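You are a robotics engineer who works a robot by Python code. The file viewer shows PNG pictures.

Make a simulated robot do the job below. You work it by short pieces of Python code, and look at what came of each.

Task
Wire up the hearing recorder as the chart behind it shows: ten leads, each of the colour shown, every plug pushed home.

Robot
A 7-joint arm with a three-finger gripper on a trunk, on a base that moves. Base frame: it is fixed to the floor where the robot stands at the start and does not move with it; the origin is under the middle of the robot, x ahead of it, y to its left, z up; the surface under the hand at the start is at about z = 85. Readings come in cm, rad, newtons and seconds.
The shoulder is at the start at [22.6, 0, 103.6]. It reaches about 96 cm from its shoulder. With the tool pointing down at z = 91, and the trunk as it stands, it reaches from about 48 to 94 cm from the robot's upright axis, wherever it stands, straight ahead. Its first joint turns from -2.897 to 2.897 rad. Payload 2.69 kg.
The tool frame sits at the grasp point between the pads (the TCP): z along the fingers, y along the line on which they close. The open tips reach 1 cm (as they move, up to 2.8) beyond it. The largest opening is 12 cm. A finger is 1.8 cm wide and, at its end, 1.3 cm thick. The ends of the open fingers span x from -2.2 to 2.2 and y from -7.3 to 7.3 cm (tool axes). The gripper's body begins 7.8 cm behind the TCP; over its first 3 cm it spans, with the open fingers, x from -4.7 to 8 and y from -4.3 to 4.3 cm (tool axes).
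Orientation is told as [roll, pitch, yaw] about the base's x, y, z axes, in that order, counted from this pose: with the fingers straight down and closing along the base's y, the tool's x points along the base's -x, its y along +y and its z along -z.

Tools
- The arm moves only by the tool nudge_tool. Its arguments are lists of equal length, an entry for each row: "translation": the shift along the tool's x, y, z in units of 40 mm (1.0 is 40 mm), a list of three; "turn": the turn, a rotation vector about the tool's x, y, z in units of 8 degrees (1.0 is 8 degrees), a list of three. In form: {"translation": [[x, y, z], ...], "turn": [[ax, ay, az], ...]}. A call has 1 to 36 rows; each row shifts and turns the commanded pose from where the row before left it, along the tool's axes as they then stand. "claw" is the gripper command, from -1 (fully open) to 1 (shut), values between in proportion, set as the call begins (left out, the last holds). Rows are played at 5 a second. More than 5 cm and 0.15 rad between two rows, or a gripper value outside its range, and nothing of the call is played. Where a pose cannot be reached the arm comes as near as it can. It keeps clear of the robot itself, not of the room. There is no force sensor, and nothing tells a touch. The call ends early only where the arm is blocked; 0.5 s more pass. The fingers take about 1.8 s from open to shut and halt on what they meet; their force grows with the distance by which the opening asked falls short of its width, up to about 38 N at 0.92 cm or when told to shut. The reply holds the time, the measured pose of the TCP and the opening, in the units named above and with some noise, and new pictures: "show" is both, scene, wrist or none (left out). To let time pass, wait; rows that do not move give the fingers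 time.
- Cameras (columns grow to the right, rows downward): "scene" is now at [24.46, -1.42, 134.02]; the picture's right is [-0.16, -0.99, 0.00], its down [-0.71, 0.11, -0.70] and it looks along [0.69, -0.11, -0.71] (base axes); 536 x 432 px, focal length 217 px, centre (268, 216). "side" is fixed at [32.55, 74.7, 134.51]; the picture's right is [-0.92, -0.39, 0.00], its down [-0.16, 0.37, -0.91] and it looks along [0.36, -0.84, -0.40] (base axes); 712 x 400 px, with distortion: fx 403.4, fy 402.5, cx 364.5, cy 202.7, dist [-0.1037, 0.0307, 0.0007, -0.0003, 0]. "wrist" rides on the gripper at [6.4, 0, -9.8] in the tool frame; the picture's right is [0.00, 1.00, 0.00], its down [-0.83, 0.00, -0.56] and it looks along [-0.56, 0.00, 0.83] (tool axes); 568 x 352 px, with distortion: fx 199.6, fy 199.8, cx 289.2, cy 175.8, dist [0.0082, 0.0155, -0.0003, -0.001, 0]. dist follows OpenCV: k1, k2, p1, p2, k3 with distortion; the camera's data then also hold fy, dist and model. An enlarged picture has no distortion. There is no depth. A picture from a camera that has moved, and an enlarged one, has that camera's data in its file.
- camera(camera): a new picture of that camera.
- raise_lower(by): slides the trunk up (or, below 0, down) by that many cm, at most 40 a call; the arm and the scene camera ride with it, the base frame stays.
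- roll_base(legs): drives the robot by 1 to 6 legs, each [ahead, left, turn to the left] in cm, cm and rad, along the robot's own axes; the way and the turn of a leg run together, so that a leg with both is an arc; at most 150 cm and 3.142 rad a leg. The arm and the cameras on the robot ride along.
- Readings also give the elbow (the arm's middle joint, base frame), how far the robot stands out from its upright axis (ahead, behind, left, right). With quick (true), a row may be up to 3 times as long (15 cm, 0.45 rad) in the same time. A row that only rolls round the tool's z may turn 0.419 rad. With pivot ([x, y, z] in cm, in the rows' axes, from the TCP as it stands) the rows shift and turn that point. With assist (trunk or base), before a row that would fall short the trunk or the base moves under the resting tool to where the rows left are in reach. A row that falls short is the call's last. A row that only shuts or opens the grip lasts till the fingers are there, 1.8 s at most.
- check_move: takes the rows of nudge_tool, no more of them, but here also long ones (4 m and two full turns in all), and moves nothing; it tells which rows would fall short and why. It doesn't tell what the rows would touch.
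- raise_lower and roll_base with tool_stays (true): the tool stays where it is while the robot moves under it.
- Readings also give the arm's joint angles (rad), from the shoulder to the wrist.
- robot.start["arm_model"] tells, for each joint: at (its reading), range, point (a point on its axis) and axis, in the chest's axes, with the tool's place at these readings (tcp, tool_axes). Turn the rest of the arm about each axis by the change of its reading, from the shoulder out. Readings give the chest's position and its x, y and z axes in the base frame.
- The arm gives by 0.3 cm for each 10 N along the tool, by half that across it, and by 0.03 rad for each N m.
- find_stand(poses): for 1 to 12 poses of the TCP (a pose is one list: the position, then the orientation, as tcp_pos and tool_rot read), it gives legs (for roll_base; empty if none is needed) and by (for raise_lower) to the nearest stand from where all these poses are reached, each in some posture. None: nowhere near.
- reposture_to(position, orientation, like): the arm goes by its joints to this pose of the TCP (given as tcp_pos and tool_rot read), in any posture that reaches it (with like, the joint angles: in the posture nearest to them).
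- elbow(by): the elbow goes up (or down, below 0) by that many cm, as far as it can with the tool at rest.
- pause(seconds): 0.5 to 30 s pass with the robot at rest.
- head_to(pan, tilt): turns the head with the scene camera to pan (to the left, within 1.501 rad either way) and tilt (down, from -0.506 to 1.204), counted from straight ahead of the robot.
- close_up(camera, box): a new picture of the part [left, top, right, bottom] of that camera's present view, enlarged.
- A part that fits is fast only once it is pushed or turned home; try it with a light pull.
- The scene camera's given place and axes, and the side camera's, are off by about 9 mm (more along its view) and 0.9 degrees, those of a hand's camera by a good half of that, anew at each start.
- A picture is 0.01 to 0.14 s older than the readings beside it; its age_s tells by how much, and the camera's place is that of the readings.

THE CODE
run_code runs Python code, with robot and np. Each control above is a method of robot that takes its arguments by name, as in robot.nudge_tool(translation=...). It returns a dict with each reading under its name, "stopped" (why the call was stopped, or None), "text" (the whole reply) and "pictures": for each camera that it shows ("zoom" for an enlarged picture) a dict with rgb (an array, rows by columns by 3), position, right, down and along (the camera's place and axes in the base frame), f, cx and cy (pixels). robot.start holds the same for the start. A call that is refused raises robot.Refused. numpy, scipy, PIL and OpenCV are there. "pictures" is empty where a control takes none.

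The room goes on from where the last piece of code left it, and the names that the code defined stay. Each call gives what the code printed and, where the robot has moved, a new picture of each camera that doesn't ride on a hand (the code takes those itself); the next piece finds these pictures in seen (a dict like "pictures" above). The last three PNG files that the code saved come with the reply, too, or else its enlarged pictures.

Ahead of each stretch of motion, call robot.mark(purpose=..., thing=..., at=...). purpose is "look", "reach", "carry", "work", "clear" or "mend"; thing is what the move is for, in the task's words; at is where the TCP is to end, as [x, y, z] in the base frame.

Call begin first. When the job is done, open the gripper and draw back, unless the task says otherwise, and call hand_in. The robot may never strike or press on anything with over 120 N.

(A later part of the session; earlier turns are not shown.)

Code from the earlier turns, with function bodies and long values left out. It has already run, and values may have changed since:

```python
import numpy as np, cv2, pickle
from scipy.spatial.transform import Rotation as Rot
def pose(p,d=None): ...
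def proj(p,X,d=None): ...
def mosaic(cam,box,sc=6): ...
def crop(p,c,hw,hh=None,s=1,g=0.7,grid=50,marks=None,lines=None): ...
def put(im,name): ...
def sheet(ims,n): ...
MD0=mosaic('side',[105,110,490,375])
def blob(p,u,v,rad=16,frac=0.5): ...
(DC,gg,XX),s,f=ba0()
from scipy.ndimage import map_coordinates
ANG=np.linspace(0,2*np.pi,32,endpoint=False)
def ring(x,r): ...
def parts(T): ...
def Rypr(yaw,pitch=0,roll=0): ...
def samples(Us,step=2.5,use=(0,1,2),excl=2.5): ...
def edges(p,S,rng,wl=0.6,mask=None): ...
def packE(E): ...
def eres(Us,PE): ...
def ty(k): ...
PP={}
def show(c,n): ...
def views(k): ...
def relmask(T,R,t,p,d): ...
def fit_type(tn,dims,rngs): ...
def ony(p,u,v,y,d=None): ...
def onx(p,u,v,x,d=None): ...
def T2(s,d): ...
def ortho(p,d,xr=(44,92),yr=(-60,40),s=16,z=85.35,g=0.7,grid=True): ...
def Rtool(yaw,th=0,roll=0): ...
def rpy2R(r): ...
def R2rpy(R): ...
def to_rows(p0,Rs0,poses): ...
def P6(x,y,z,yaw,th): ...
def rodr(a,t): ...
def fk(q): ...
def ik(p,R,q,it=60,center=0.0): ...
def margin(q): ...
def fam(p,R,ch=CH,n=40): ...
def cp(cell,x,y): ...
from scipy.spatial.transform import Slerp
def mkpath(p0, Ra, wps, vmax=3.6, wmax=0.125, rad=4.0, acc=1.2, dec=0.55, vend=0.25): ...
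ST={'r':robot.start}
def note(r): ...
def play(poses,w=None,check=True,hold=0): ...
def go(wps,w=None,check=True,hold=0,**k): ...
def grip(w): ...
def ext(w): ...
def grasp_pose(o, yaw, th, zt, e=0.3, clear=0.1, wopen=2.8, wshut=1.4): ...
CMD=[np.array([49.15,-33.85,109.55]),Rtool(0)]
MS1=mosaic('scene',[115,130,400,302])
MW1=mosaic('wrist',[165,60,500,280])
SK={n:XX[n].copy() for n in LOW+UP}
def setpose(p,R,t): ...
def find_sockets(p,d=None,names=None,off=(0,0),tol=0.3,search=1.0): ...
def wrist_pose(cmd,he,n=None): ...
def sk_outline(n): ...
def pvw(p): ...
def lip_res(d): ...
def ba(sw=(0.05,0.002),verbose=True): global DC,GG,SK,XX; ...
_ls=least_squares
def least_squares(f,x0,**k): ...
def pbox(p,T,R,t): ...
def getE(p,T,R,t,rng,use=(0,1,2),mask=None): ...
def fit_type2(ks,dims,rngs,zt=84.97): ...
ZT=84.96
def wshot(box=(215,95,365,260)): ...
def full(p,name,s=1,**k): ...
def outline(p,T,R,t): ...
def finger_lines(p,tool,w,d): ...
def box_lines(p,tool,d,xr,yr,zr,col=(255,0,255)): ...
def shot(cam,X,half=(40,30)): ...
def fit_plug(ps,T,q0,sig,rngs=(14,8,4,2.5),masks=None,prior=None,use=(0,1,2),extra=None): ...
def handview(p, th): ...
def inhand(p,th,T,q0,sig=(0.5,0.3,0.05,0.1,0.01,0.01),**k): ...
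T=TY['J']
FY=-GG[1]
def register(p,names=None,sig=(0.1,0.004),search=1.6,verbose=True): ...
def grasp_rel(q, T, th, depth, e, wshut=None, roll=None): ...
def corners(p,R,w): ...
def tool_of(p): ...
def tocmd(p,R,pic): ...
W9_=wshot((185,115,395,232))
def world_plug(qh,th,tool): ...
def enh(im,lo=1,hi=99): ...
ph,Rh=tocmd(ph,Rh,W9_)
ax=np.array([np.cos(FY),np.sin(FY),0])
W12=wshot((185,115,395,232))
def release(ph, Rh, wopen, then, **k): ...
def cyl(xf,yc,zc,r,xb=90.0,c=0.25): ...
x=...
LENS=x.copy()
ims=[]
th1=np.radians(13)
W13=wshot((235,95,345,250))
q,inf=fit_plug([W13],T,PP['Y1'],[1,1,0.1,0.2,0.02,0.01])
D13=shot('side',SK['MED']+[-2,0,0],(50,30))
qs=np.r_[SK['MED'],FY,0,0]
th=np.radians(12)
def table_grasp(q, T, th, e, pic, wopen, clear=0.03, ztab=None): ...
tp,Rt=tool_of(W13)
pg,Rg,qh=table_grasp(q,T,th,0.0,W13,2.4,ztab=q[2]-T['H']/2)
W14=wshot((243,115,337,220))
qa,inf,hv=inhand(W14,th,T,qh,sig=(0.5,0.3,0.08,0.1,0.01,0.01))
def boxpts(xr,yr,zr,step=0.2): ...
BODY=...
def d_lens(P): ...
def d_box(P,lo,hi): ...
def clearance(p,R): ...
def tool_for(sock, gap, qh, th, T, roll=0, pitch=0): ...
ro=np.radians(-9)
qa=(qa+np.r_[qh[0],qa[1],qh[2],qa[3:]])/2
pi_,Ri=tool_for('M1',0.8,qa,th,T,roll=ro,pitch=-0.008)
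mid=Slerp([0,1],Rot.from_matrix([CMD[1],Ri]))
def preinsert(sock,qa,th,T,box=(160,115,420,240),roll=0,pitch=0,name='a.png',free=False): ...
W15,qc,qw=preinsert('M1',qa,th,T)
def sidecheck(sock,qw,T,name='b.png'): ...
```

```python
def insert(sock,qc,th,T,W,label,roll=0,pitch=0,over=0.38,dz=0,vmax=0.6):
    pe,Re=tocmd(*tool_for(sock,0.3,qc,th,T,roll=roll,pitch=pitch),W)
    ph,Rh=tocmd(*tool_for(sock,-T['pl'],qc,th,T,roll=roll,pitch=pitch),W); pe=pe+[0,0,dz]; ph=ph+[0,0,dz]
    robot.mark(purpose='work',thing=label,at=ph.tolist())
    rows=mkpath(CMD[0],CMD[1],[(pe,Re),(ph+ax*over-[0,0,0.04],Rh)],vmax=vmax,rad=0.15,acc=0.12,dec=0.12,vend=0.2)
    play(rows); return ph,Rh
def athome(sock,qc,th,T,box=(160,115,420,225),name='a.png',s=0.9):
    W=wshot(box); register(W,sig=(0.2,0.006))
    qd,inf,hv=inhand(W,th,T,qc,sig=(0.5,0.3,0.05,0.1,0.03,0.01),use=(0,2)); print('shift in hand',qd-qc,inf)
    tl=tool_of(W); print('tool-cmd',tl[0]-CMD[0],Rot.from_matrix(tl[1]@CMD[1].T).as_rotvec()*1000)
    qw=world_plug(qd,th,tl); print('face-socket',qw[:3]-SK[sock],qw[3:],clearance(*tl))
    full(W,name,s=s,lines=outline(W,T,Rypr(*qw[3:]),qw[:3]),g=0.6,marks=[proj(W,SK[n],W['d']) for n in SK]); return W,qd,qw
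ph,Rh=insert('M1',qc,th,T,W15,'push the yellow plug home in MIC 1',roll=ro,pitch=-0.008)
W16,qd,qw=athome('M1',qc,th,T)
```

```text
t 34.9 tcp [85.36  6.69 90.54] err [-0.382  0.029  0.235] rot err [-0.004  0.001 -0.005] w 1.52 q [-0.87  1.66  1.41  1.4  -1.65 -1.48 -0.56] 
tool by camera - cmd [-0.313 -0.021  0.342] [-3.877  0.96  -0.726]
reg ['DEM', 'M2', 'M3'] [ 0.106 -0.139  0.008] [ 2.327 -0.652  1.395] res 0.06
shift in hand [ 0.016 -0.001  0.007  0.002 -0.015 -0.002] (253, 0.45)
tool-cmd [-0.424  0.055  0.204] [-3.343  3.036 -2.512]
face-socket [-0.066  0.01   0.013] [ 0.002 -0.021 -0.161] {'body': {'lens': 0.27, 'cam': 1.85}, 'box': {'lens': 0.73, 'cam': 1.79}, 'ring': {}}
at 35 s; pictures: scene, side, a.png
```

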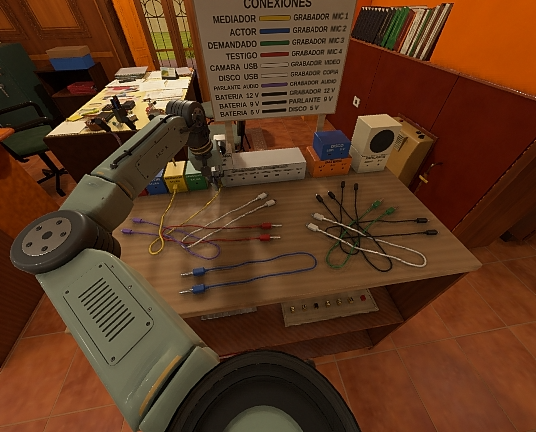

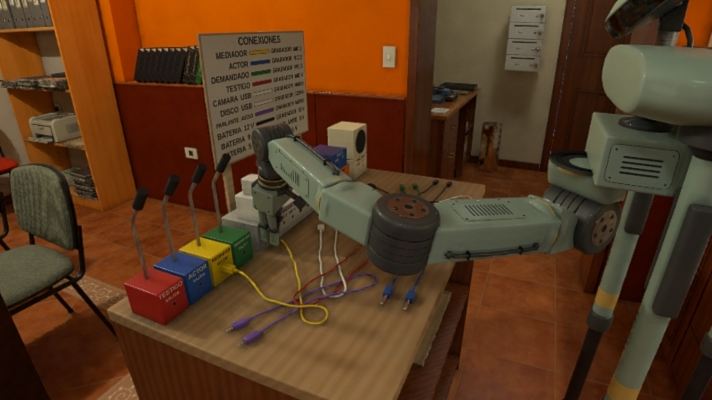

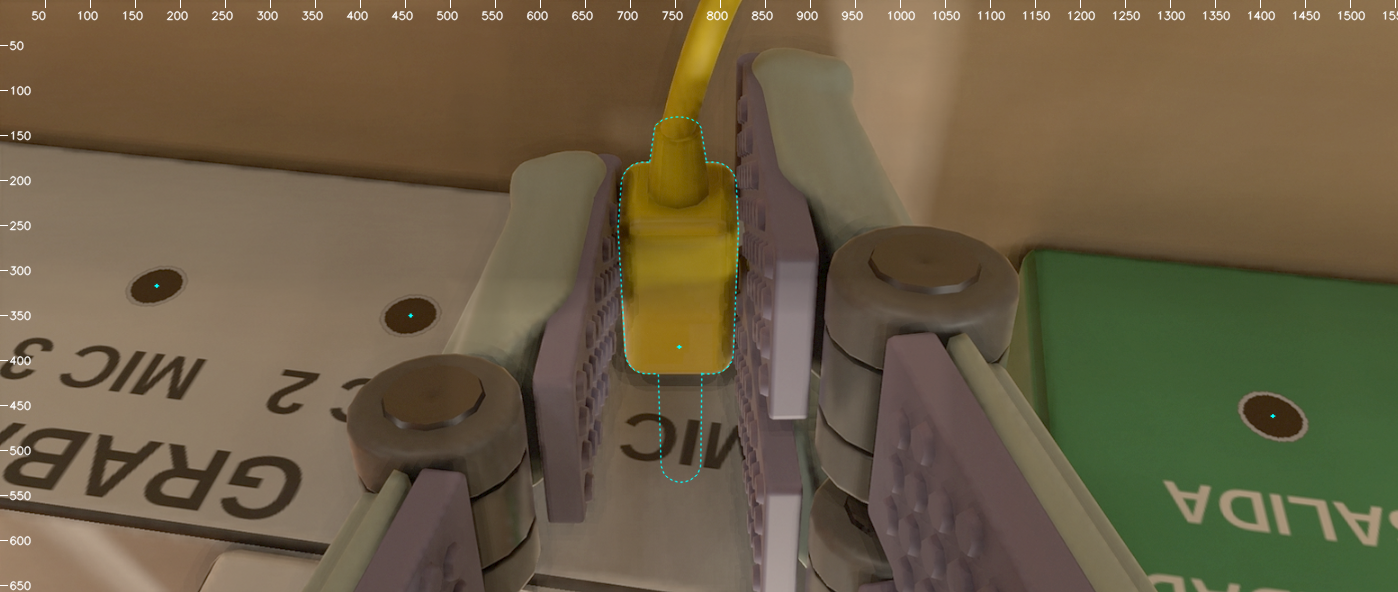

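```python
robot.mark(purpose='clear',thing='yellow plug in MIC 1',at=(ph+[-2,0,4]).tolist())
r=play([(ph-ax*0.04,Rh)]*3+[(ph-ax*0.2,Rh),(ph-ax*0.35,Rh)],w=2.2)
def seated(sock,T,ps,roll=0,free=0.004):
    q0=np.r_[SK[sock],FY,0,roll]
    q,inf=fit_plug(ps,T,q0,[0.5,0.02,0.02,free,free,0.1],rngs=(6,4,2.5),use=(0,2)); print(sock,'gap',round(float((SK[sock]-q[:3])@ax),3),(q-q0).round(3),inf); return q
W17=wshot((160,115,420,225)); register(W17)
q=seated('M1',T,[W17],roll=ro)
full(W17,'a.png',s=0.9,lines=outline(W17,T,Rypr(*q[3:]),q[:3]),g=0.6)
print('MED by side'); seated('MED',T,[D13])
```

```text
t 36.2 tcp [84.98  6.77 90.41] err [-0.032  0.111  0.065] rot err [-0.003  0.001  0.005] w 2.2 q [-0.89  1.65  1.41  1.42 -1.65 -1.48 -0.58] 
tool by camera - cmd [ 0.135  0.241 -0.003] [-3.664  1.541  9.905]
reg ['DEM', 'M2', 'M3'] [ 0.303  0.015 -0.03 ] [  3.543 -21.325   2.63 ] res 0.73
M1 gap 0.034 [-0.034  0.008  0.    -0.    -0.     0.108] (165, 0.23)
MED by side
MED gap -0.026 [ 0.026 -0.005  0.006  0.     0.    -0.02 ] (86, 0.14)
at 36 s; pictures: scene, side, a.png
```

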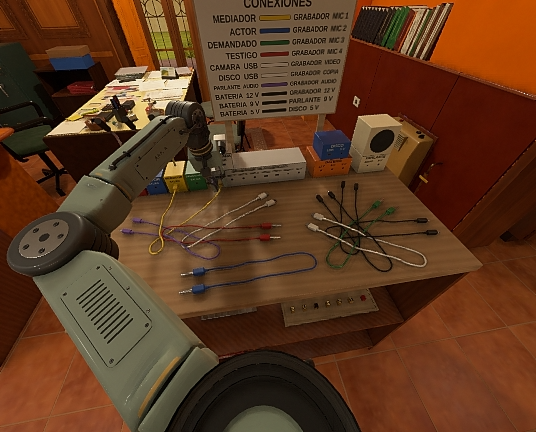

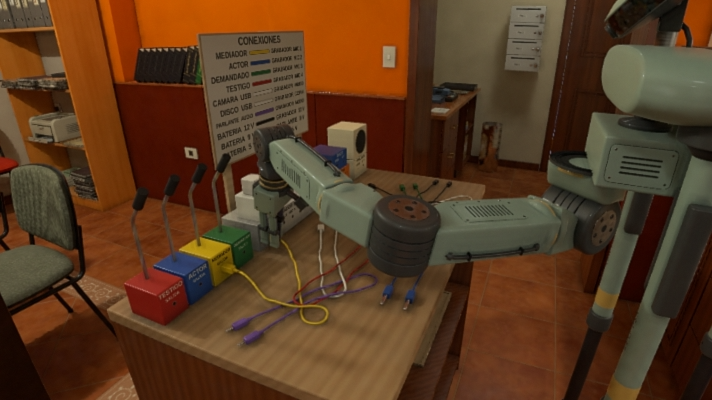

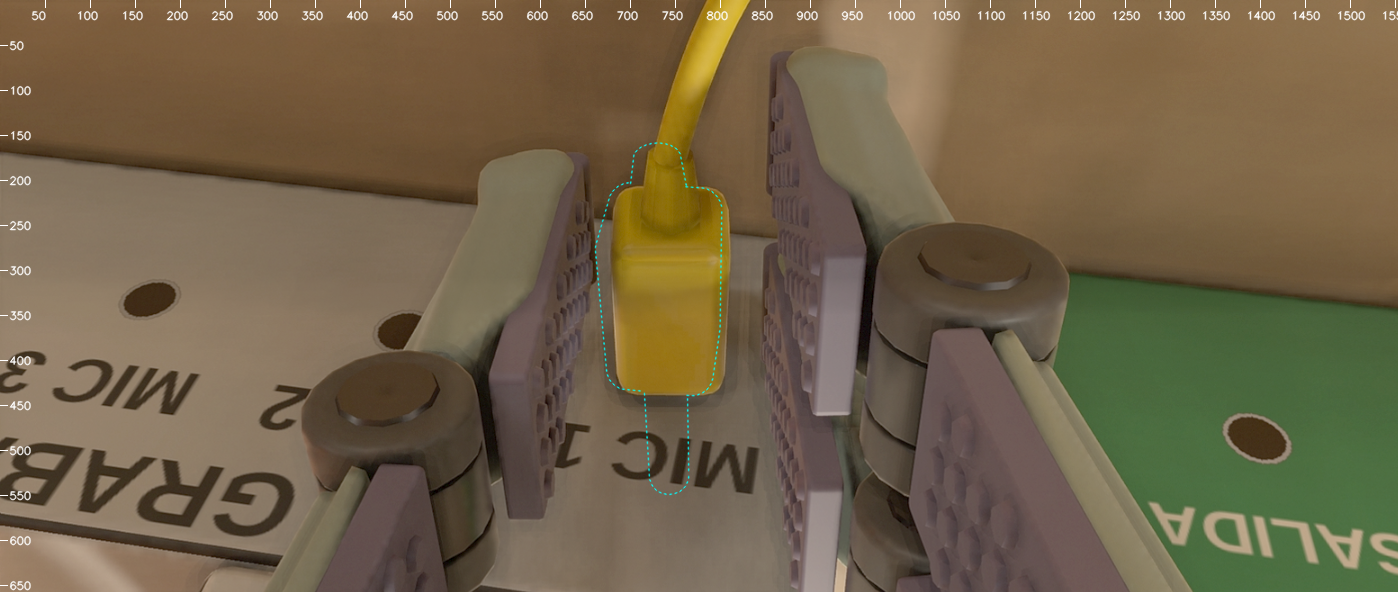

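```python
def socket_edges(p,n,d,rng):
    U=proj(p,SK[n]+sk_outline(n),d); h,w=p['rgb'].shape[:2]
    if 'gmax' not in p: p['gmax']=cv2.GaussianBlur(p['rgb'].astype(np.float32).max(2),(0,0),0.7)
    g=p['gmax']; S=samples([U],step=2.0,use=(0,)); out=[]
    if not S: return out
    c=U.mean(0); ts=np.arange(-rng,rng+.01,0.25)
    for i,q,nn in S:
        if not(rng+2<q[0]<w-rng-3 and rng+2<q[1]<h-rng-3): continue
        P=q+nn*ts[:,None]; v=map_coordinates(g,[P[:,1],P[:,0]],order=1); G=np.gradient(v,0.25); j=np.argmax(G)
        if j in (0,len(ts)-1) or G[j]<2: continue
        lo=v[max(0,j-10):j+1].min(); hi=v[j:j+10].max()
        if lo>0.62*hi: continue
        a,b=max(0,j-4),min(len(ts),j+5); ww=np.maximum(G[a:b]-0.6*G[j],0); out.append((0,q+nn*(ww*ts[a:b]).sum()/ww.sum(),nn,1.0))
    return out
def register(p,names=None,sig=(0.1,0.004),search=1.6,verbose=True,skip=()):
    base=DC[{'wrist':'W','scene':'S','side':'D'}[p['cam']]]
    o=find_sockets(p,base,names=[n for n in (names or SK) if n not in skip and n not in DONE],search=search,tol=0.2); ks=list(o)
    # keep only holes whose outline is whole
    good=[]
    for k in ks:
        U=proj(p,SK[k]+sk_outline(k),base); c=proj(p,SK[k],base); rad=np.linalg.norm(U-c,axis=1).max()
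        uv,a,cont=blob(p,*o[k],rad=max(rad*1.35,9)); N=np.c_[np.cos(ANG),np.sin(ANG)]
        e=((cont-o[k])@N.T).max(0)-((U-c)@N.T).max(0)
        if np.ptp(e)<max(1.6,0.09*rad)*(2 if k in('VID','COP','CAM','DUS') else 1): good.append(k)
    if not good: print('no sockets',ks); p['d']=base.copy(); return {}
    X=np.array([SK[k] for k in good]); U=np.array([o[k] for k in good])
    s=_ls(lambda x:np.r_[((proj(p,X,base+x)-U)/0.25).ravel(),x/np.repeat(sig,3)],np.zeros(6),x_scale='jac'); p['d']=base+s.x
    if verbose: print('reg',good,'dropped',[k for k in ks if k not in good],s.x[:3],s.x[3:]*1000,'res',np.abs(proj(p,X,p['d'])-U).max().round(2))
    p['socks']={k:o[k] for k in good}; return p['socks']
DONE={'MED','M1'}
register(W17); q=seated('M1',T,[W17],roll=ro)
full(W17,'a.png',s=0.9,lines=outline(W17,T,Rypr(*q[3:]),q[:3]),g=0.6)
register(W16); q=seated('M1',T,[W16],roll=ro)
register(W12); q=seated('MED',T,[W12])
```

```text
reg ['DEM', 'M3'] dropped [] [-0.072 -0.038 -0.078] [ 1.132 -2.425  2.026] res 0.01
M1 gap 0.029 [-0.029  0.018  0.005 -0.003 -0.001 -0.005] (246, 0.34)
reg ['DEM', 'M2', 'M3'] dropped [] [ 0.1   -0.122  0.007] [ 3.461 -0.309  1.263] res 0.06
M1 gap 0.077 [-0.078  0.011  0.005 -0.002 -0.001  0.   ] (251, 0.58)
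reg ['ACT', 'DEM'] dropped [] [ 0.111 -0.115 -0.053] [2.748 3.276 3.022] res 0.02
MED gap -0.031 [ 0.031 -0.003  0.004  0.    -0.     0.007] (255, 0.5)
at 36 s; pictures: a.png
```

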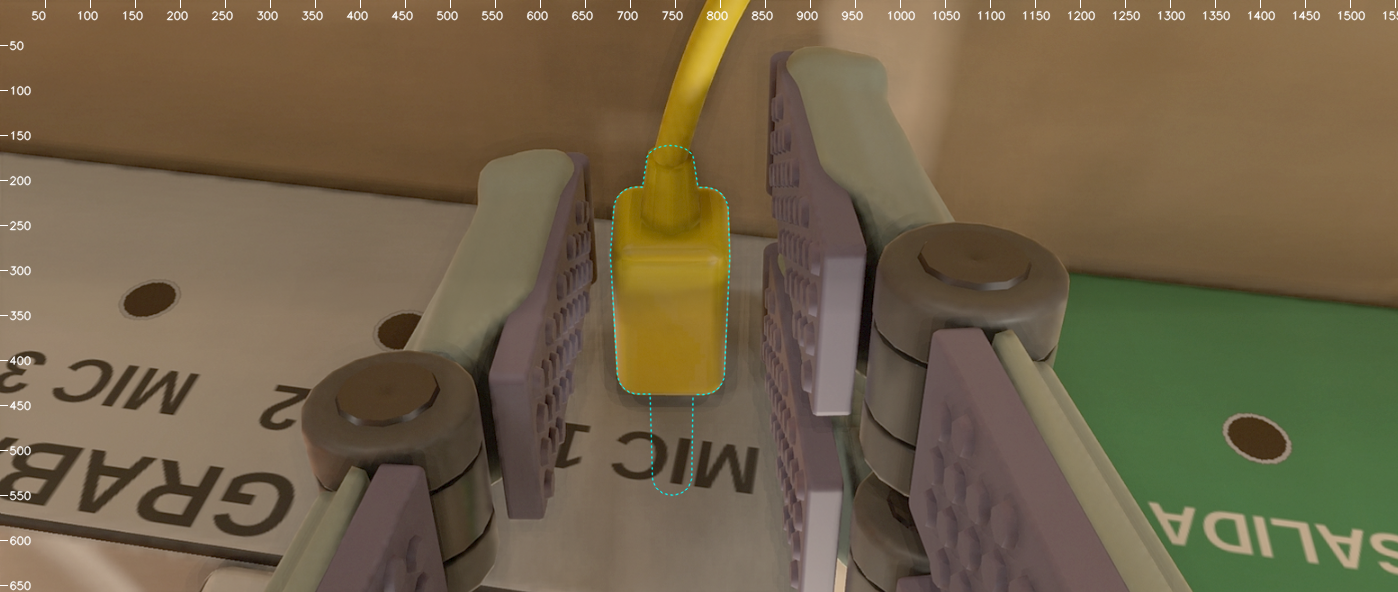

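```python
robot.mark(purpose='work',thing='push the yellow plug home in MIC 1',at=ph.tolist())
p1=CMD[0]+[0,-0.08,0]
r=play([(p1,Rh)]*3+[(p1+ax*0.15,Rh),(p1+ax*0.3,Rh),(p1+ax*0.42,Rh)],w=0.3)
W18=wshot((160,115,420,225)); register(W18); q=seated('M1',T,[W18],roll=ro)
full(W18,'a.png',s=0.9,lines=outline(W18,T,Rypr(*q[3:]),q[:3]),g=0.6)
```

```text
t 38.2 tcp [85.09  6.61 90.25] err [-0.342  0.03  -0.095] rot err [-0.001  0.014  0.006] w 1.54 q [-0.88  1.65  1.41  1.4  -1.65 -1.49 -0.57] 
tool by camera - cmd [-0.148  0.015 -0.058] [-2.593  9.237  9.499]
reg ['DEM', 'M2', 'M3'] dropped [] [ 0.055 -0.088 -0.232] [2.067 1.368 1.133] res 0.06
M1 gap -0.004 [ 0.004  0.025  0.002 -0.003 -0.001  0.017] (244, 0.5)
at 38 s; pictures: scene, side, a.png
```

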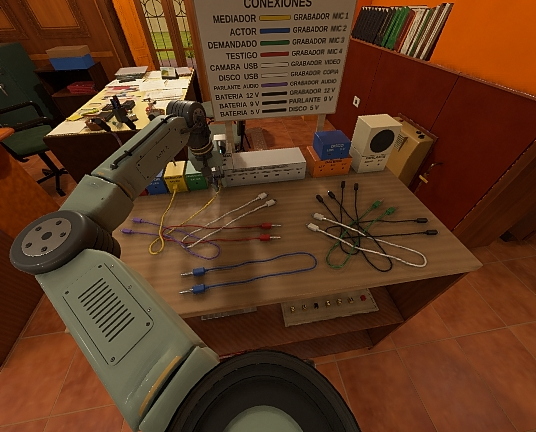

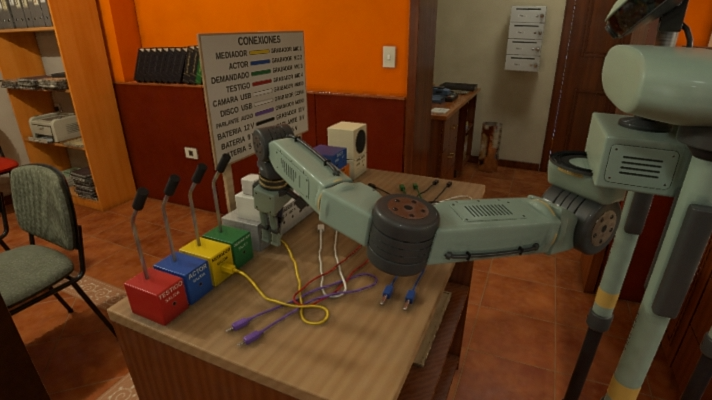

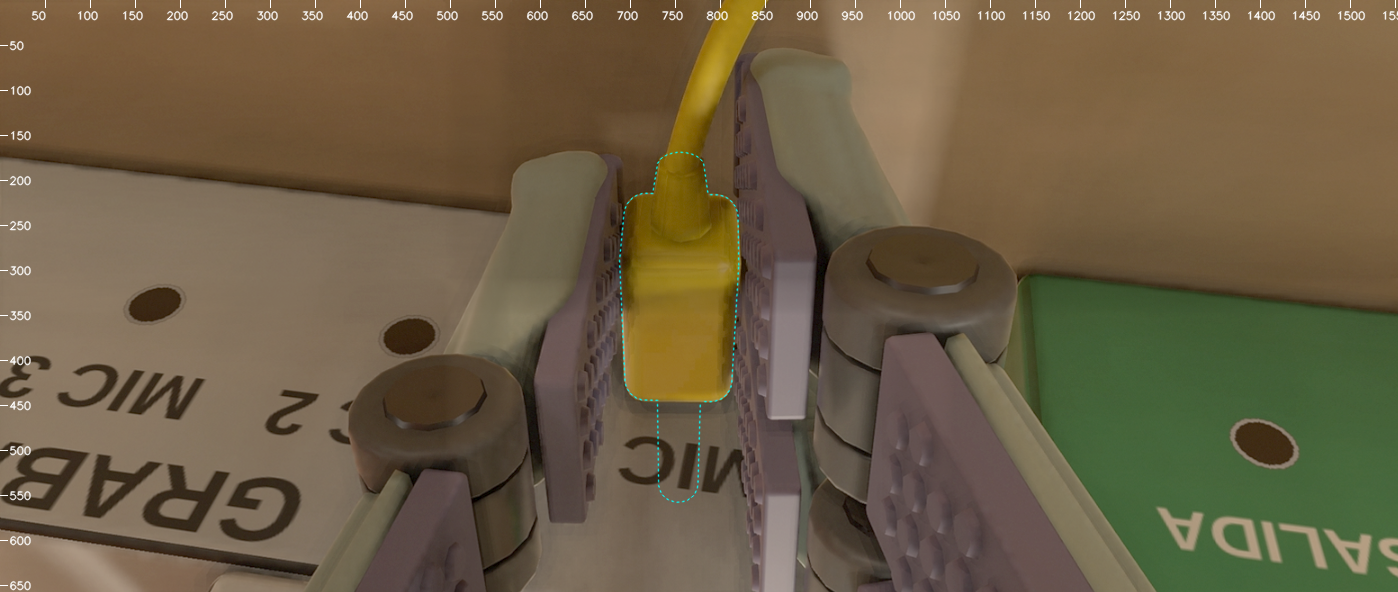

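```python
def scene_map(box,name='a.png',xr=(44,92),yr=(-60,40),s=16,z=85.25):
    p=mosaic('scene',box); p['d']=DC['S'].copy(); register(p,sig=(0.15,0.002),verbose=False)
    put(ortho(p,p['d'],xr=xr,yr=yr,s=s,z=z),name); return p
S5=scene_map([105,160,300,275],xr=(50,90),yr=(-16,40),s=24)
D5=mosaic('side',[220,250,385,350]); D5['d']=DC['D'].copy(); full(D5,'b.png',s=1.3)
```

```text
at 38 s; pictures: a.png, b.png
```

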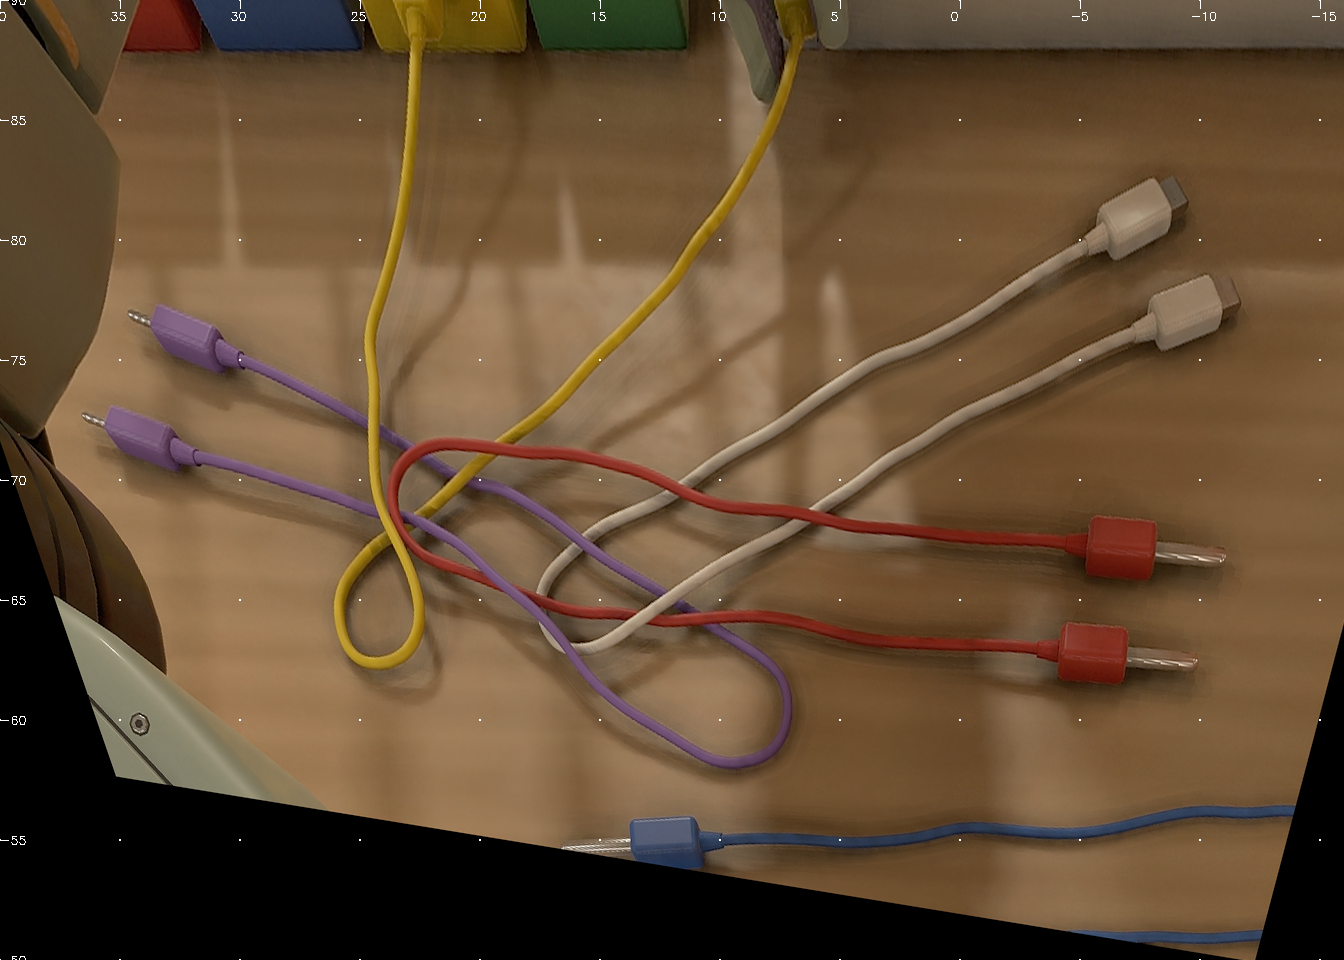

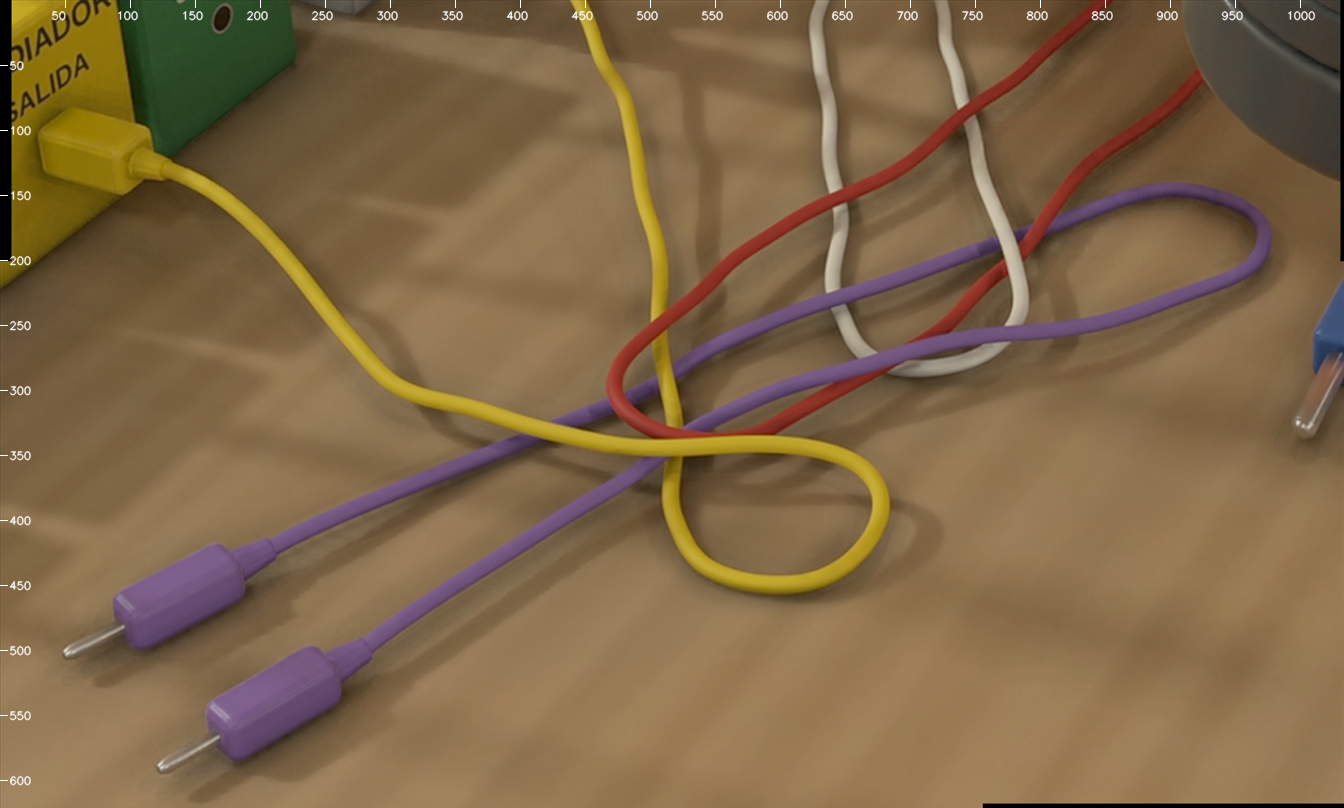

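```python
def pregrasp_pose(q,T,th,wopen,up=2.4):
    qq=np.array(q,float); qq[5]=0; p,R,qh=grasp_rel(qq,T,th,0.0,0.06); p=p-[0,0,corners(p,R,wopen)[:,2].min()-ZT-0.03]
    return p,R
def leave_and_reach(ph,Rh,pg,Rg,wopen,thing0,thing1,back=(-1.6,0,2.6),zc=95.5,via=None,up=2.4,wrel=None):
    rows=[(ph-ax*0.04,Rh)]*3; p0=ph-ax*0.04
    pc=ph+np.array(back); d=pg-pc; d[2]=0; L=np.linalg.norm(d); u=d/L
    mid=Slerp([0,1],Rot.from_matrix([Rh,Rg])); a=min(4,L*0.3); b=min(2.5,L*0.2)
    w1=pc+u*a+[-1.2,0,0]; w1[2]=max(zc,pc[2]+0.5); w2=pg-u*b; w2[2]=min(zc,pg[2]+up+4)
    wps=[(pc,Rh),(w1,mid(0.12).as_matrix())]+(via or [])+[(w2,mid(0.95).as_matrix()),(pg+[0,0,up],Rg)]
    path=mkpath(p0,Rh,wps,vmax=3.4,rad=3,acc=0.7,dec=0.5)
    tr,tu=to_rows(CMD[0],CMD[1],(rows+path)[:36]); c=robot.check_move(translation=tr,turn=tu)
    if 'every row' not in c['text']: raise RuntimeError(c['text'])
    k=next(i for i,(p,R) in enumerate(path) if p[2]>ph[2]+back[2]*0.75)+1
    robot.mark(purpose='clear',thing=thing0,at=path[k-1][0].tolist()); play(rows+path[:k],w=wrel or wopen,check=False)
    robot.mark(purpose='reach',thing=thing1,at=pg.tolist()); return play(path[k:],w=wopen)
def look_plug(q0,T,name='a.png',sig=(1,1,0.1,0.3,0.05,0.02),rngs=(14,8,4,2.5)):
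    W=wshot((240,90,335,215)); q,inf=fit_plug([W],T,q0,sig,rngs=rngs); print('plug',q,'moved',q-q0,inf,'low',round(float((parts(T)[0]@Rypr(*q[3:]).T+q[:3])[:,2].min()),3))
    full(W,name,s=1,lines=outline(W,T,Rypr(*q[3:]),q[:3]),g=0.6); return W,q
th=np.radians(9)
pg,Rg=pregrasp_pose(PP['U1'],T,th,2.4); print(pg)
r=leave_and_reach(p1+ax*0.1,Rh,pg,Rg,2.4,'yellow plug in MIC 1','blue lead, first plug',back=(-2.2,0.4,2.6))
W,q=look_plug(PP['U1'],T)
D=shot('side',SK['M1']+[-2,0,0],(50,30)); register(D,sig=(0.01,0.0003)); qs=seated('M1',T,[D],roll=ro)
put(crop(D,proj(D,SK['M1']+[-1.5,0,0],D['d']),80,55,s=4,lines=outline(D,T,Rypr(*qs[3:]),qs[:3]),g=0.6,grid=20),'b.png')
```

```text
[54.641 10.805 88.075]
t 39.9 tcp [82.44  7.03 93.25] err [0.194 0.004 0.169] rot err [-0.002 -0.002  0.002] w 2.42 q [-0.95  1.7   1.37  1.51 -1.7  -1.51 -0.61] 
t 43.7 tcp [54.64 10.68 90.58] err [-0.001 -0.125  0.105] rot err [ 0.006  0.002 -0.004] w 2.42 q [-1.45  1.92  1.39  2.34 -1.86 -1.59 -2.52] 
tool by camera - cmd [-0.018 -0.072  0.055] [3.934 1.666 1.23 ]
plug [54.408 13.578 85.638  1.626  0.004 -0.002] moved [-0.087  0.117 -0.073  0.     0.004 -0.003] (339, 0.08) low 84.905
reg ['DEM', 'M2', 'M3', 'M4', 'VID', 'CAM'] dropped [] [-0.001 -0.001  0.002] [-0.018 -0.082  0.1  ] res 0.24
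M1 gap -0.019 [ 0.019  0.002 -0.003 -0.    -0.     0.   ] (74, 0.09)
at 44 s; pictures: scene, side, a.png, b.png
```

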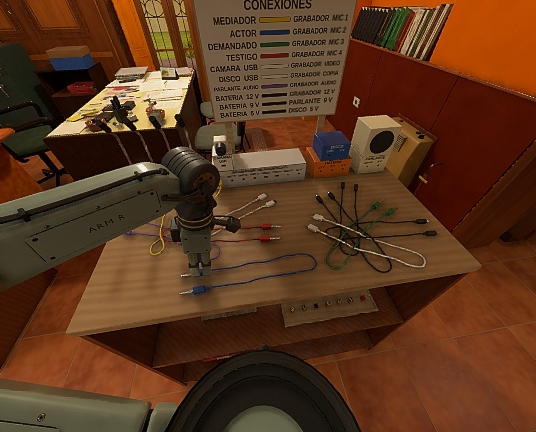

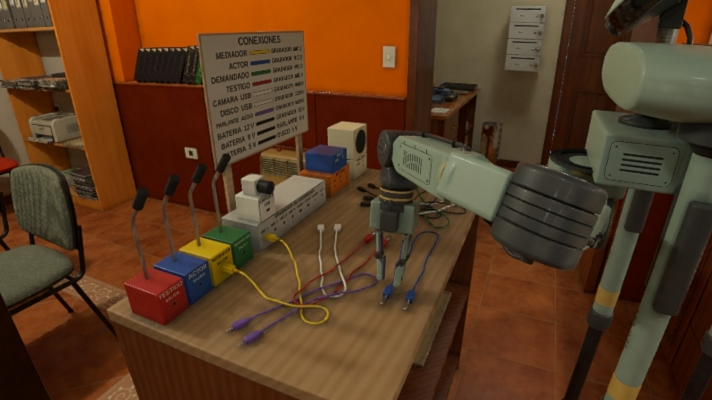

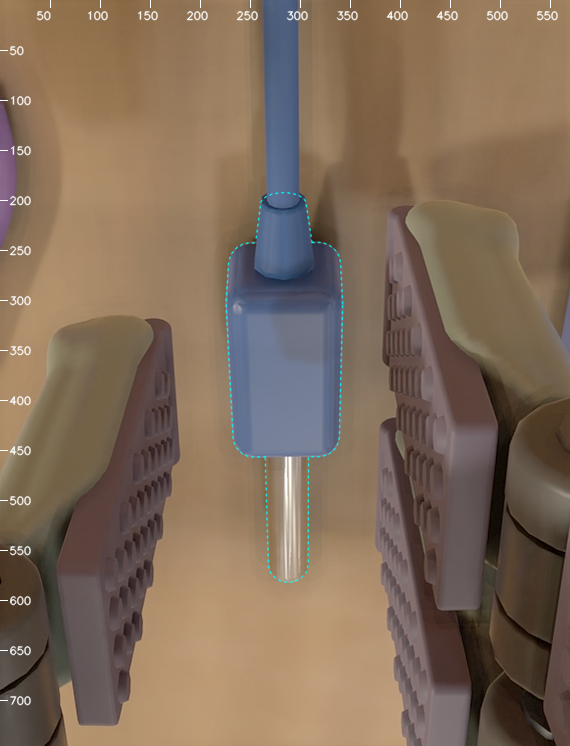

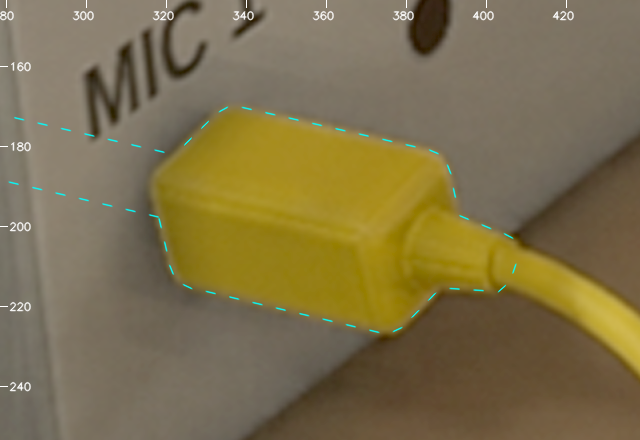

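```python
def pick(q,T,th,W,wopen,e=0.05,clear=0.05,name='c.png',ztab=None):
    low=(parts(T)[0]@Rypr(q[3],q[4],0).T+q[:3])[:,2].min()
    pg,Rg,qh=table_grasp(q,T,th,e,W,wopen,clear=clear,ztab=low if ztab is None else ztab)
    rows=mkpath(CMD[0],CMD[1],[(pg,Rg)],vmax=1.2,dec=0.35,vend=0.15); play(rows); r=grip(0.2)
    W2=wshot((243,130,337,188)); 
    qa,inf,hv=inhand(W2,th,T,qh,sig=(0.5,0.3,0.05,0.1,0.01,0.01)); e_=qa[0]-(ext(T['W'])*np.sin(th)+2.2*np.cos(th))
    print('in hand',qa,'vs plan',qa-qh,inf,'e',round(float(e_),3))
    full(W2,name,s=1,lines=outline(hv,T,Rypr(*qa[3:]),qa[:3]),g=0.6); return qa
def carry(sock,qa,th,T,label,roll=0,pitch=0,zc=93.5,via=None,gap=0.8,app=(-3,0,0.8),vmax=3.0):
    pi_,Ri=tool_for(sock,gap,qa,th,T,roll=roll,pitch=pitch)
    robot.mark(purpose='carry',thing=label,at=tool_for(sock,-T['pl'],qa,th,T,roll=roll)[0].tolist())
    mid=Slerp([0,1],Rot.from_matrix([CMD[1],Ri])); d=pi_+app-CMD[0]; d[2]=0; L=np.linalg.norm(d); u=d/L
    w1=CMD[0]+u*min(0.6,L*0.1); w1[2]=CMD[0][2]+min(4,1.5+L*0.25); wps=[(w1,mid(0.04).as_matrix())]
    if via: wps+=[(np.array(v[0],float),mid(v[1]).as_matrix()) for v in via]
    elif L>14:
        w2=CMD[0]+d*0.6; w2[2]=max(zc,pi_[2]+2); wps.append((w2,mid(0.65).as_matrix()))
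    wps+=[(pi_+app,mid(0.96).as_matrix()),(pi_,Ri)]
    return go(wps,vmax=vmax,wmax=0.115,rad=3,acc=0.6,dec=0.4,vend=0.15)
qa=pick(q,T,th,W,2.4)
assert abs(ST['r']['width']-T['W'])<0.15
r=carry('ACT',qa,th,T,'blue lead to ACTOR')
W,qc,qw=preinsert('ACT',qa,th,T)
D=sidecheck('ACT',qw,T)
```

```text
depth 0.29
t 44.8 tcp [54.65 11.   88.09] err [ 0.08  -0.015  0.113] rot err [ 0.002  0.006 -0.005] w 2.42 q [-1.46  1.9   1.45  2.36 -1.8  -1.55 -2.53] 
t 45.8 tcp [54.63 11.02 88.08] err [0.06  0.005 0.103] rot err [ 0.003  0.003 -0.   ] w 1.5 q [-1.46  1.9   1.45  2.36 -1.8  -1.55 -2.53] 
tool by camera - cmd [0.097 0.057 0.088] [4.086 0.784 3.684]
in hand [ 2.535 -0.022 -2.37  -0.005  0.    -0.001] vs plan [-0.112 -0.022  0.015 -0.005  0.    -0.001] (265, 0.39) e -0.062
t 50.7 tcp [81.82 28.   90.6 ] err [0.078 0.014 0.115] rot err [ 0.002 -0.001  0.003] w 1.5 q [-1.08  1.68  1.45  1.23 -1.61 -1.56 -0.16] 
tool by camera - cmd [ 0.213 -0.084  0.047] [ 1.822 -2.311  5.804]
reg ['ACT'] dropped [] [ 0.037 -0.172  0.031] [ 4.987  1.04  -0.115] res 0.02
in hand [ 2.604 -0.011 -2.412  0.001 -0.016 -0.003] shift [ 0.069  0.011 -0.042  0.007 -0.016 -0.003] (367, 0.23)
tool-cmd [ 0.065 -0.037 -0.133] [2.468 2.68  6.602]
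tip-socket [-0.674  0.035 -0.142] ypr [ 0.016 -0.014 -0.   ]
at 60 s; pictures: scene, side, c.png, a.png, b.png
```

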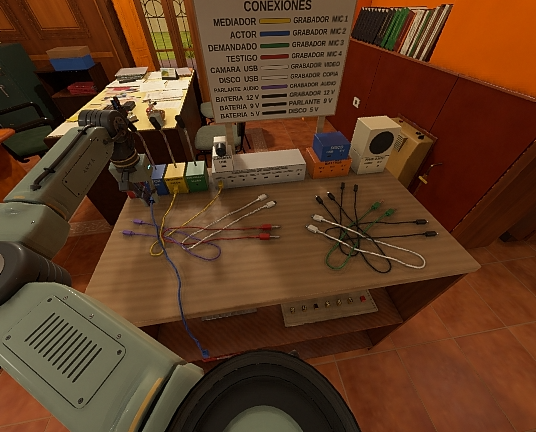

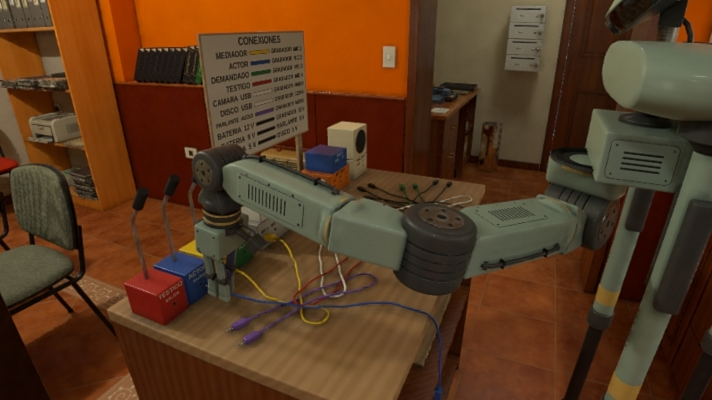

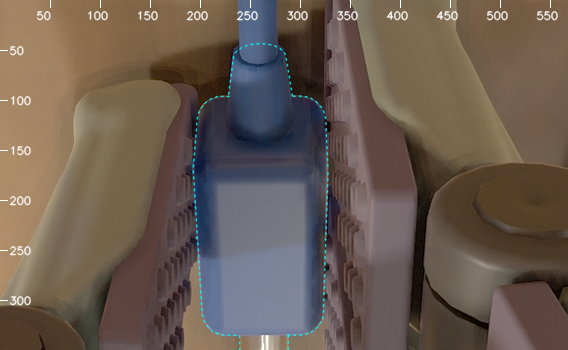

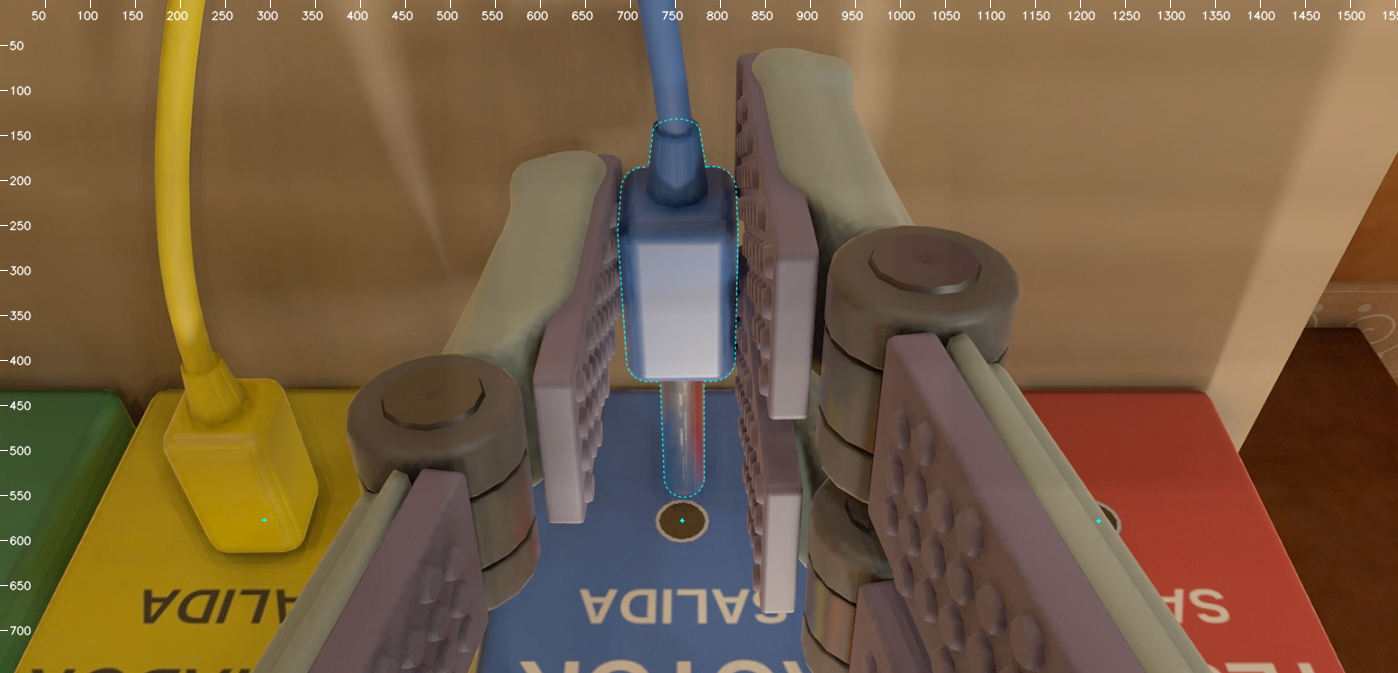

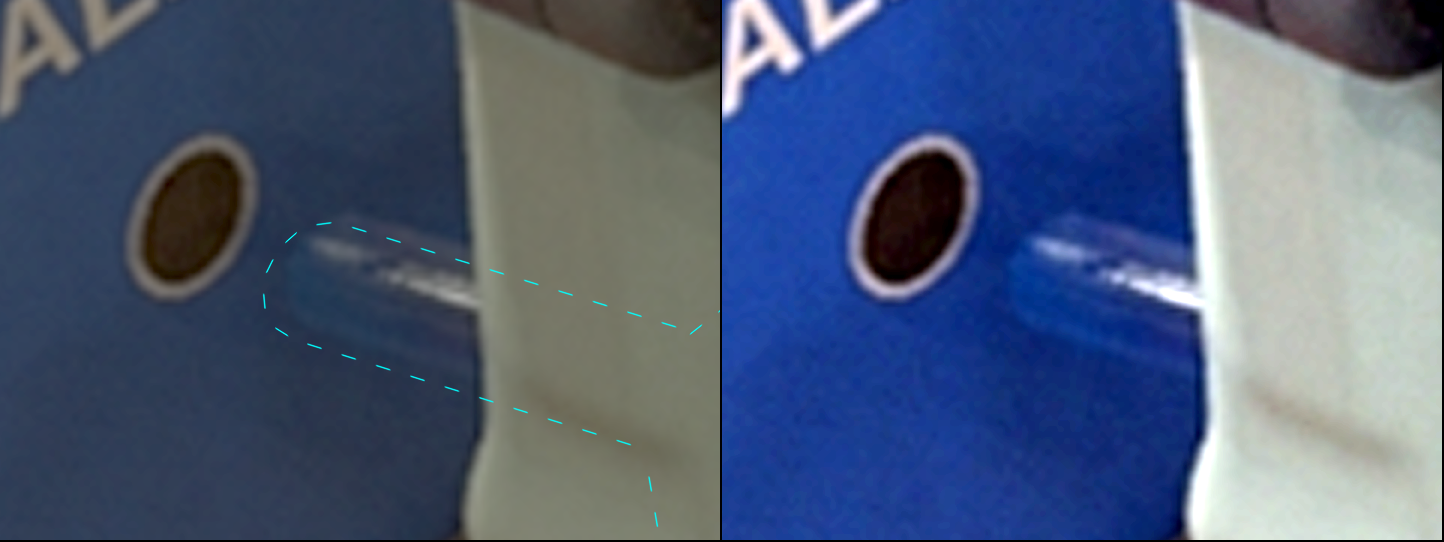

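```python
lib10=r'''
def face_pt(y,z): return np.stack(np.broadcast_arrays(GG[0]+GG[1]*y,y,z),-1).astype(float)
FS=25
def face_img(p,d,y0,y1,z0=85.2,z1=98.6):
    ys=y1-(np.arange(int((y1-y0)*FS))+.5)/FS; zs=z1-(np.arange(int((z1-z0)*FS))+.5)/FS
    X=face_pt(ys[None,:],zs[:,None]); U=proj(p,X,d).astype(np.float32); R,t=pose(p,d); U[((X-t)@R)[...,2]<1]=-10
    g=p['rgb'].astype(np.float32)@np.array([.3,.55,.15],np.float32)
    if p['cam']=='wrist': g=cv2.GaussianBlur(g,(0,0),1.3)
    return cv2.remap(g,U[...,0],U[...,1],cv2.INTER_CUBIC,borderValue=-1),ys,zs
FACES=[(31.9,37.7,88.9,91.7),(25.1,30.9,88.9,91.7),(18.3,24.1,88.9,91.7),(11.5,17.3,88.9,91.7),(-23.6,4.5,87.4,91.7),(-40.2,-28.2,87.4,91.7),(-54.8,-45.5,87.4,91.7),(-38.6,-29.6,93.7,98),(1.6,7.0,93.7,97.6)]
def text_matches(p,d,yc,span=13,srch=9):
    y0,y1=round(yc-span),round(yc+span); A,ys,zs=face_img(MS1,MS1['d'],y0,y1); B,_,_=face_img(p,d,y0,y1)
    A=cv2.GaussianBlur(A,(0,0),0.8); B=cv2.GaussianBlur(B,(0,0),1.0); out=[]; h=14
    for (a,b,c,e) in FACES:
        for y in np.arange(a+0.55,b-0.5,0.6):
            for z in np.arange(c+0.5,e-0.4,0.45):
                j=int((y1-y)*FS); i=int((98.6-z)*FS)
                if j<h+srch or j>=A.shape[1]-h-srch or i<h+srch or i>=A.shape[0]-h-srch: continue
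                t=A[i-h:i+h+1,j-h:j+h+1]; s=B[i-h-srch:i+h+srch+1,j-h-srch:j+h+srch+1]
                if t.min()<0 or s.min()<0: continue
                gy,gx=np.gradient(t); M=np.array([[np.mean(gx*gx),np.mean(gx*gy)],[np.mean(gx*gy),np.mean(gy*gy)]])
                if np.linalg.eigvalsh(M)[0]<1.5: continue
                m=cv2.matchTemplate(s,t,cv2.TM_CCOEFF_NORMED); k=np.unravel_index(m.argmax(),m.shape)
                if m[k]<0.93 or min(k)==0 or max(k)==2*srch: continue
                f=lambda u,v,w:0.5*(u-w)/(u-2*v+w)
                di=k[0]-srch+f(*m[k[0]-1:k[0]+2,k[1]]); dj=k[1]-srch+f(*m[k[0],k[1]-1:k[1]+2])
                out.append((face_pt(ys[j],zs[i]),proj(p,face_pt(ys[j]-dj/FS,zs[i]-di/FS),d)))
    return out
def register2(p,yc,sig=(0.12,0.004),verbose=True):
    o=register(p,sig=sig,verbose=False); base=DC['W']
    for srch in (9,4):
        M=text_matches(p,p['d'],yc,srch=srch)
        X=np.array([m[0] for m in M]+[SK[k] for k in o]).reshape(-1,3); U=np.array([m[1] for m in M]+list(o.values())).reshape(-1,2)
        w0=np.r_[np.full(len(M),1/0.9),np.full(len(o),1/0.25)]; x=p['d']-base; w=np.ones(len(X))
        if len(X)==0: print('nothing to register on'); return
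        for k in range(4):
            x=_ls(lambda x:np.r_[((proj(p,X,base+x)-U)*(w*w0)[:,None]).ravel(),x/np.repeat(sig,3)],x,x_scale='jac').x
            e=np.linalg.norm(proj(p,X,base+x)-U,axis=1); w=1/(1+(e/1.2)**2)
        p['d']=base+x
    if verbose: print('reg',list(o),e[len(M):].round(2),'labels',len(M),'med',np.median(e[:len(M)]).round(2) if M else None,'y',X[:,1].min().round(1),X[:,1].max().round(1),x[:3],x[3:]*1000)
'''
open('lib10.py','w').write(lib10); exec(lib10)
for nm,p,yc in (('W9',W9_,21),('W15',W15,6),('W16',W16,6),('now',W,28)):
    register(p,verbose=False) if nm=='now' else None
    a=tool_of(p)[0]; register2(p,yc); print(nm,tool_of(p)[0]-p['cmd'][0],'change',tool_of(p)[0]-a)
tl=tool_of(W); qw=world_plug(qc,th,tl); tip=qw[:3]+Rypr(*qw[3:])[:,0]*T['pl']; print('tip-socket',tip-SK['ACT'],qw[3:])
c=proj(D,SK['ACT']+[-1.2,0,0],D['d']); put(sheet([crop(D,c,60,45,s=6,g=0.5,grid=0,lines=outline(D,T,Rypr(*qw[3:]),qw[:3])),enh(crop(D,c,60,45,s=6,g=0.8,grid=0))],2),'a.png')
S=mosaic('scene',[140,255,260,375]); S['d']=DC['S'].copy(); full(S,'b.png',s=1,g=0.55)
```

```text
reg ['DEM'] [0.01] labels 0 med None y 14.4 14.4 [ 0.014 -0.144  0.031] [2.951 0.508 1.081]
W9 [-0.079  0.012 -0.009] change [ 0.028 -0.012 -0.024]
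reg ['DEM', 'M3'] [0.06 1.09] labels 41 med 0.5 y -5.1 14.4 [-0.037 -0.088 -0.099] [-2.126 -2.258  3.044]
W15 [0.008 0.018 0.126] change [-0.025 -0.013 -0.006]
reg ['DEM', 'M2', 'M3'] [0.37 0.48 0.35] labels 49 med 1.09 y -2.1 14.5 [ 0.099 -0.253  0.   ] [-5.11  -0.467  2.187]
W16 [-0.449  0.047  0.191] change [-0.028 -0.006 -0.016]
reg ['ACT'] [0.59] labels 20 med 0.38 y 19.5 36.7 [ 0.067 -0.249 -0.204] [ 3.076 -0.668  1.363]
now [-0.136 -0.03   0.003] change [-0.201  0.007  0.136]
tip-socket [-0.87   0.029  0.005] [ 0.014 -0.016 -0.   ]
at 62 s; pictures: a.png, b.png
```

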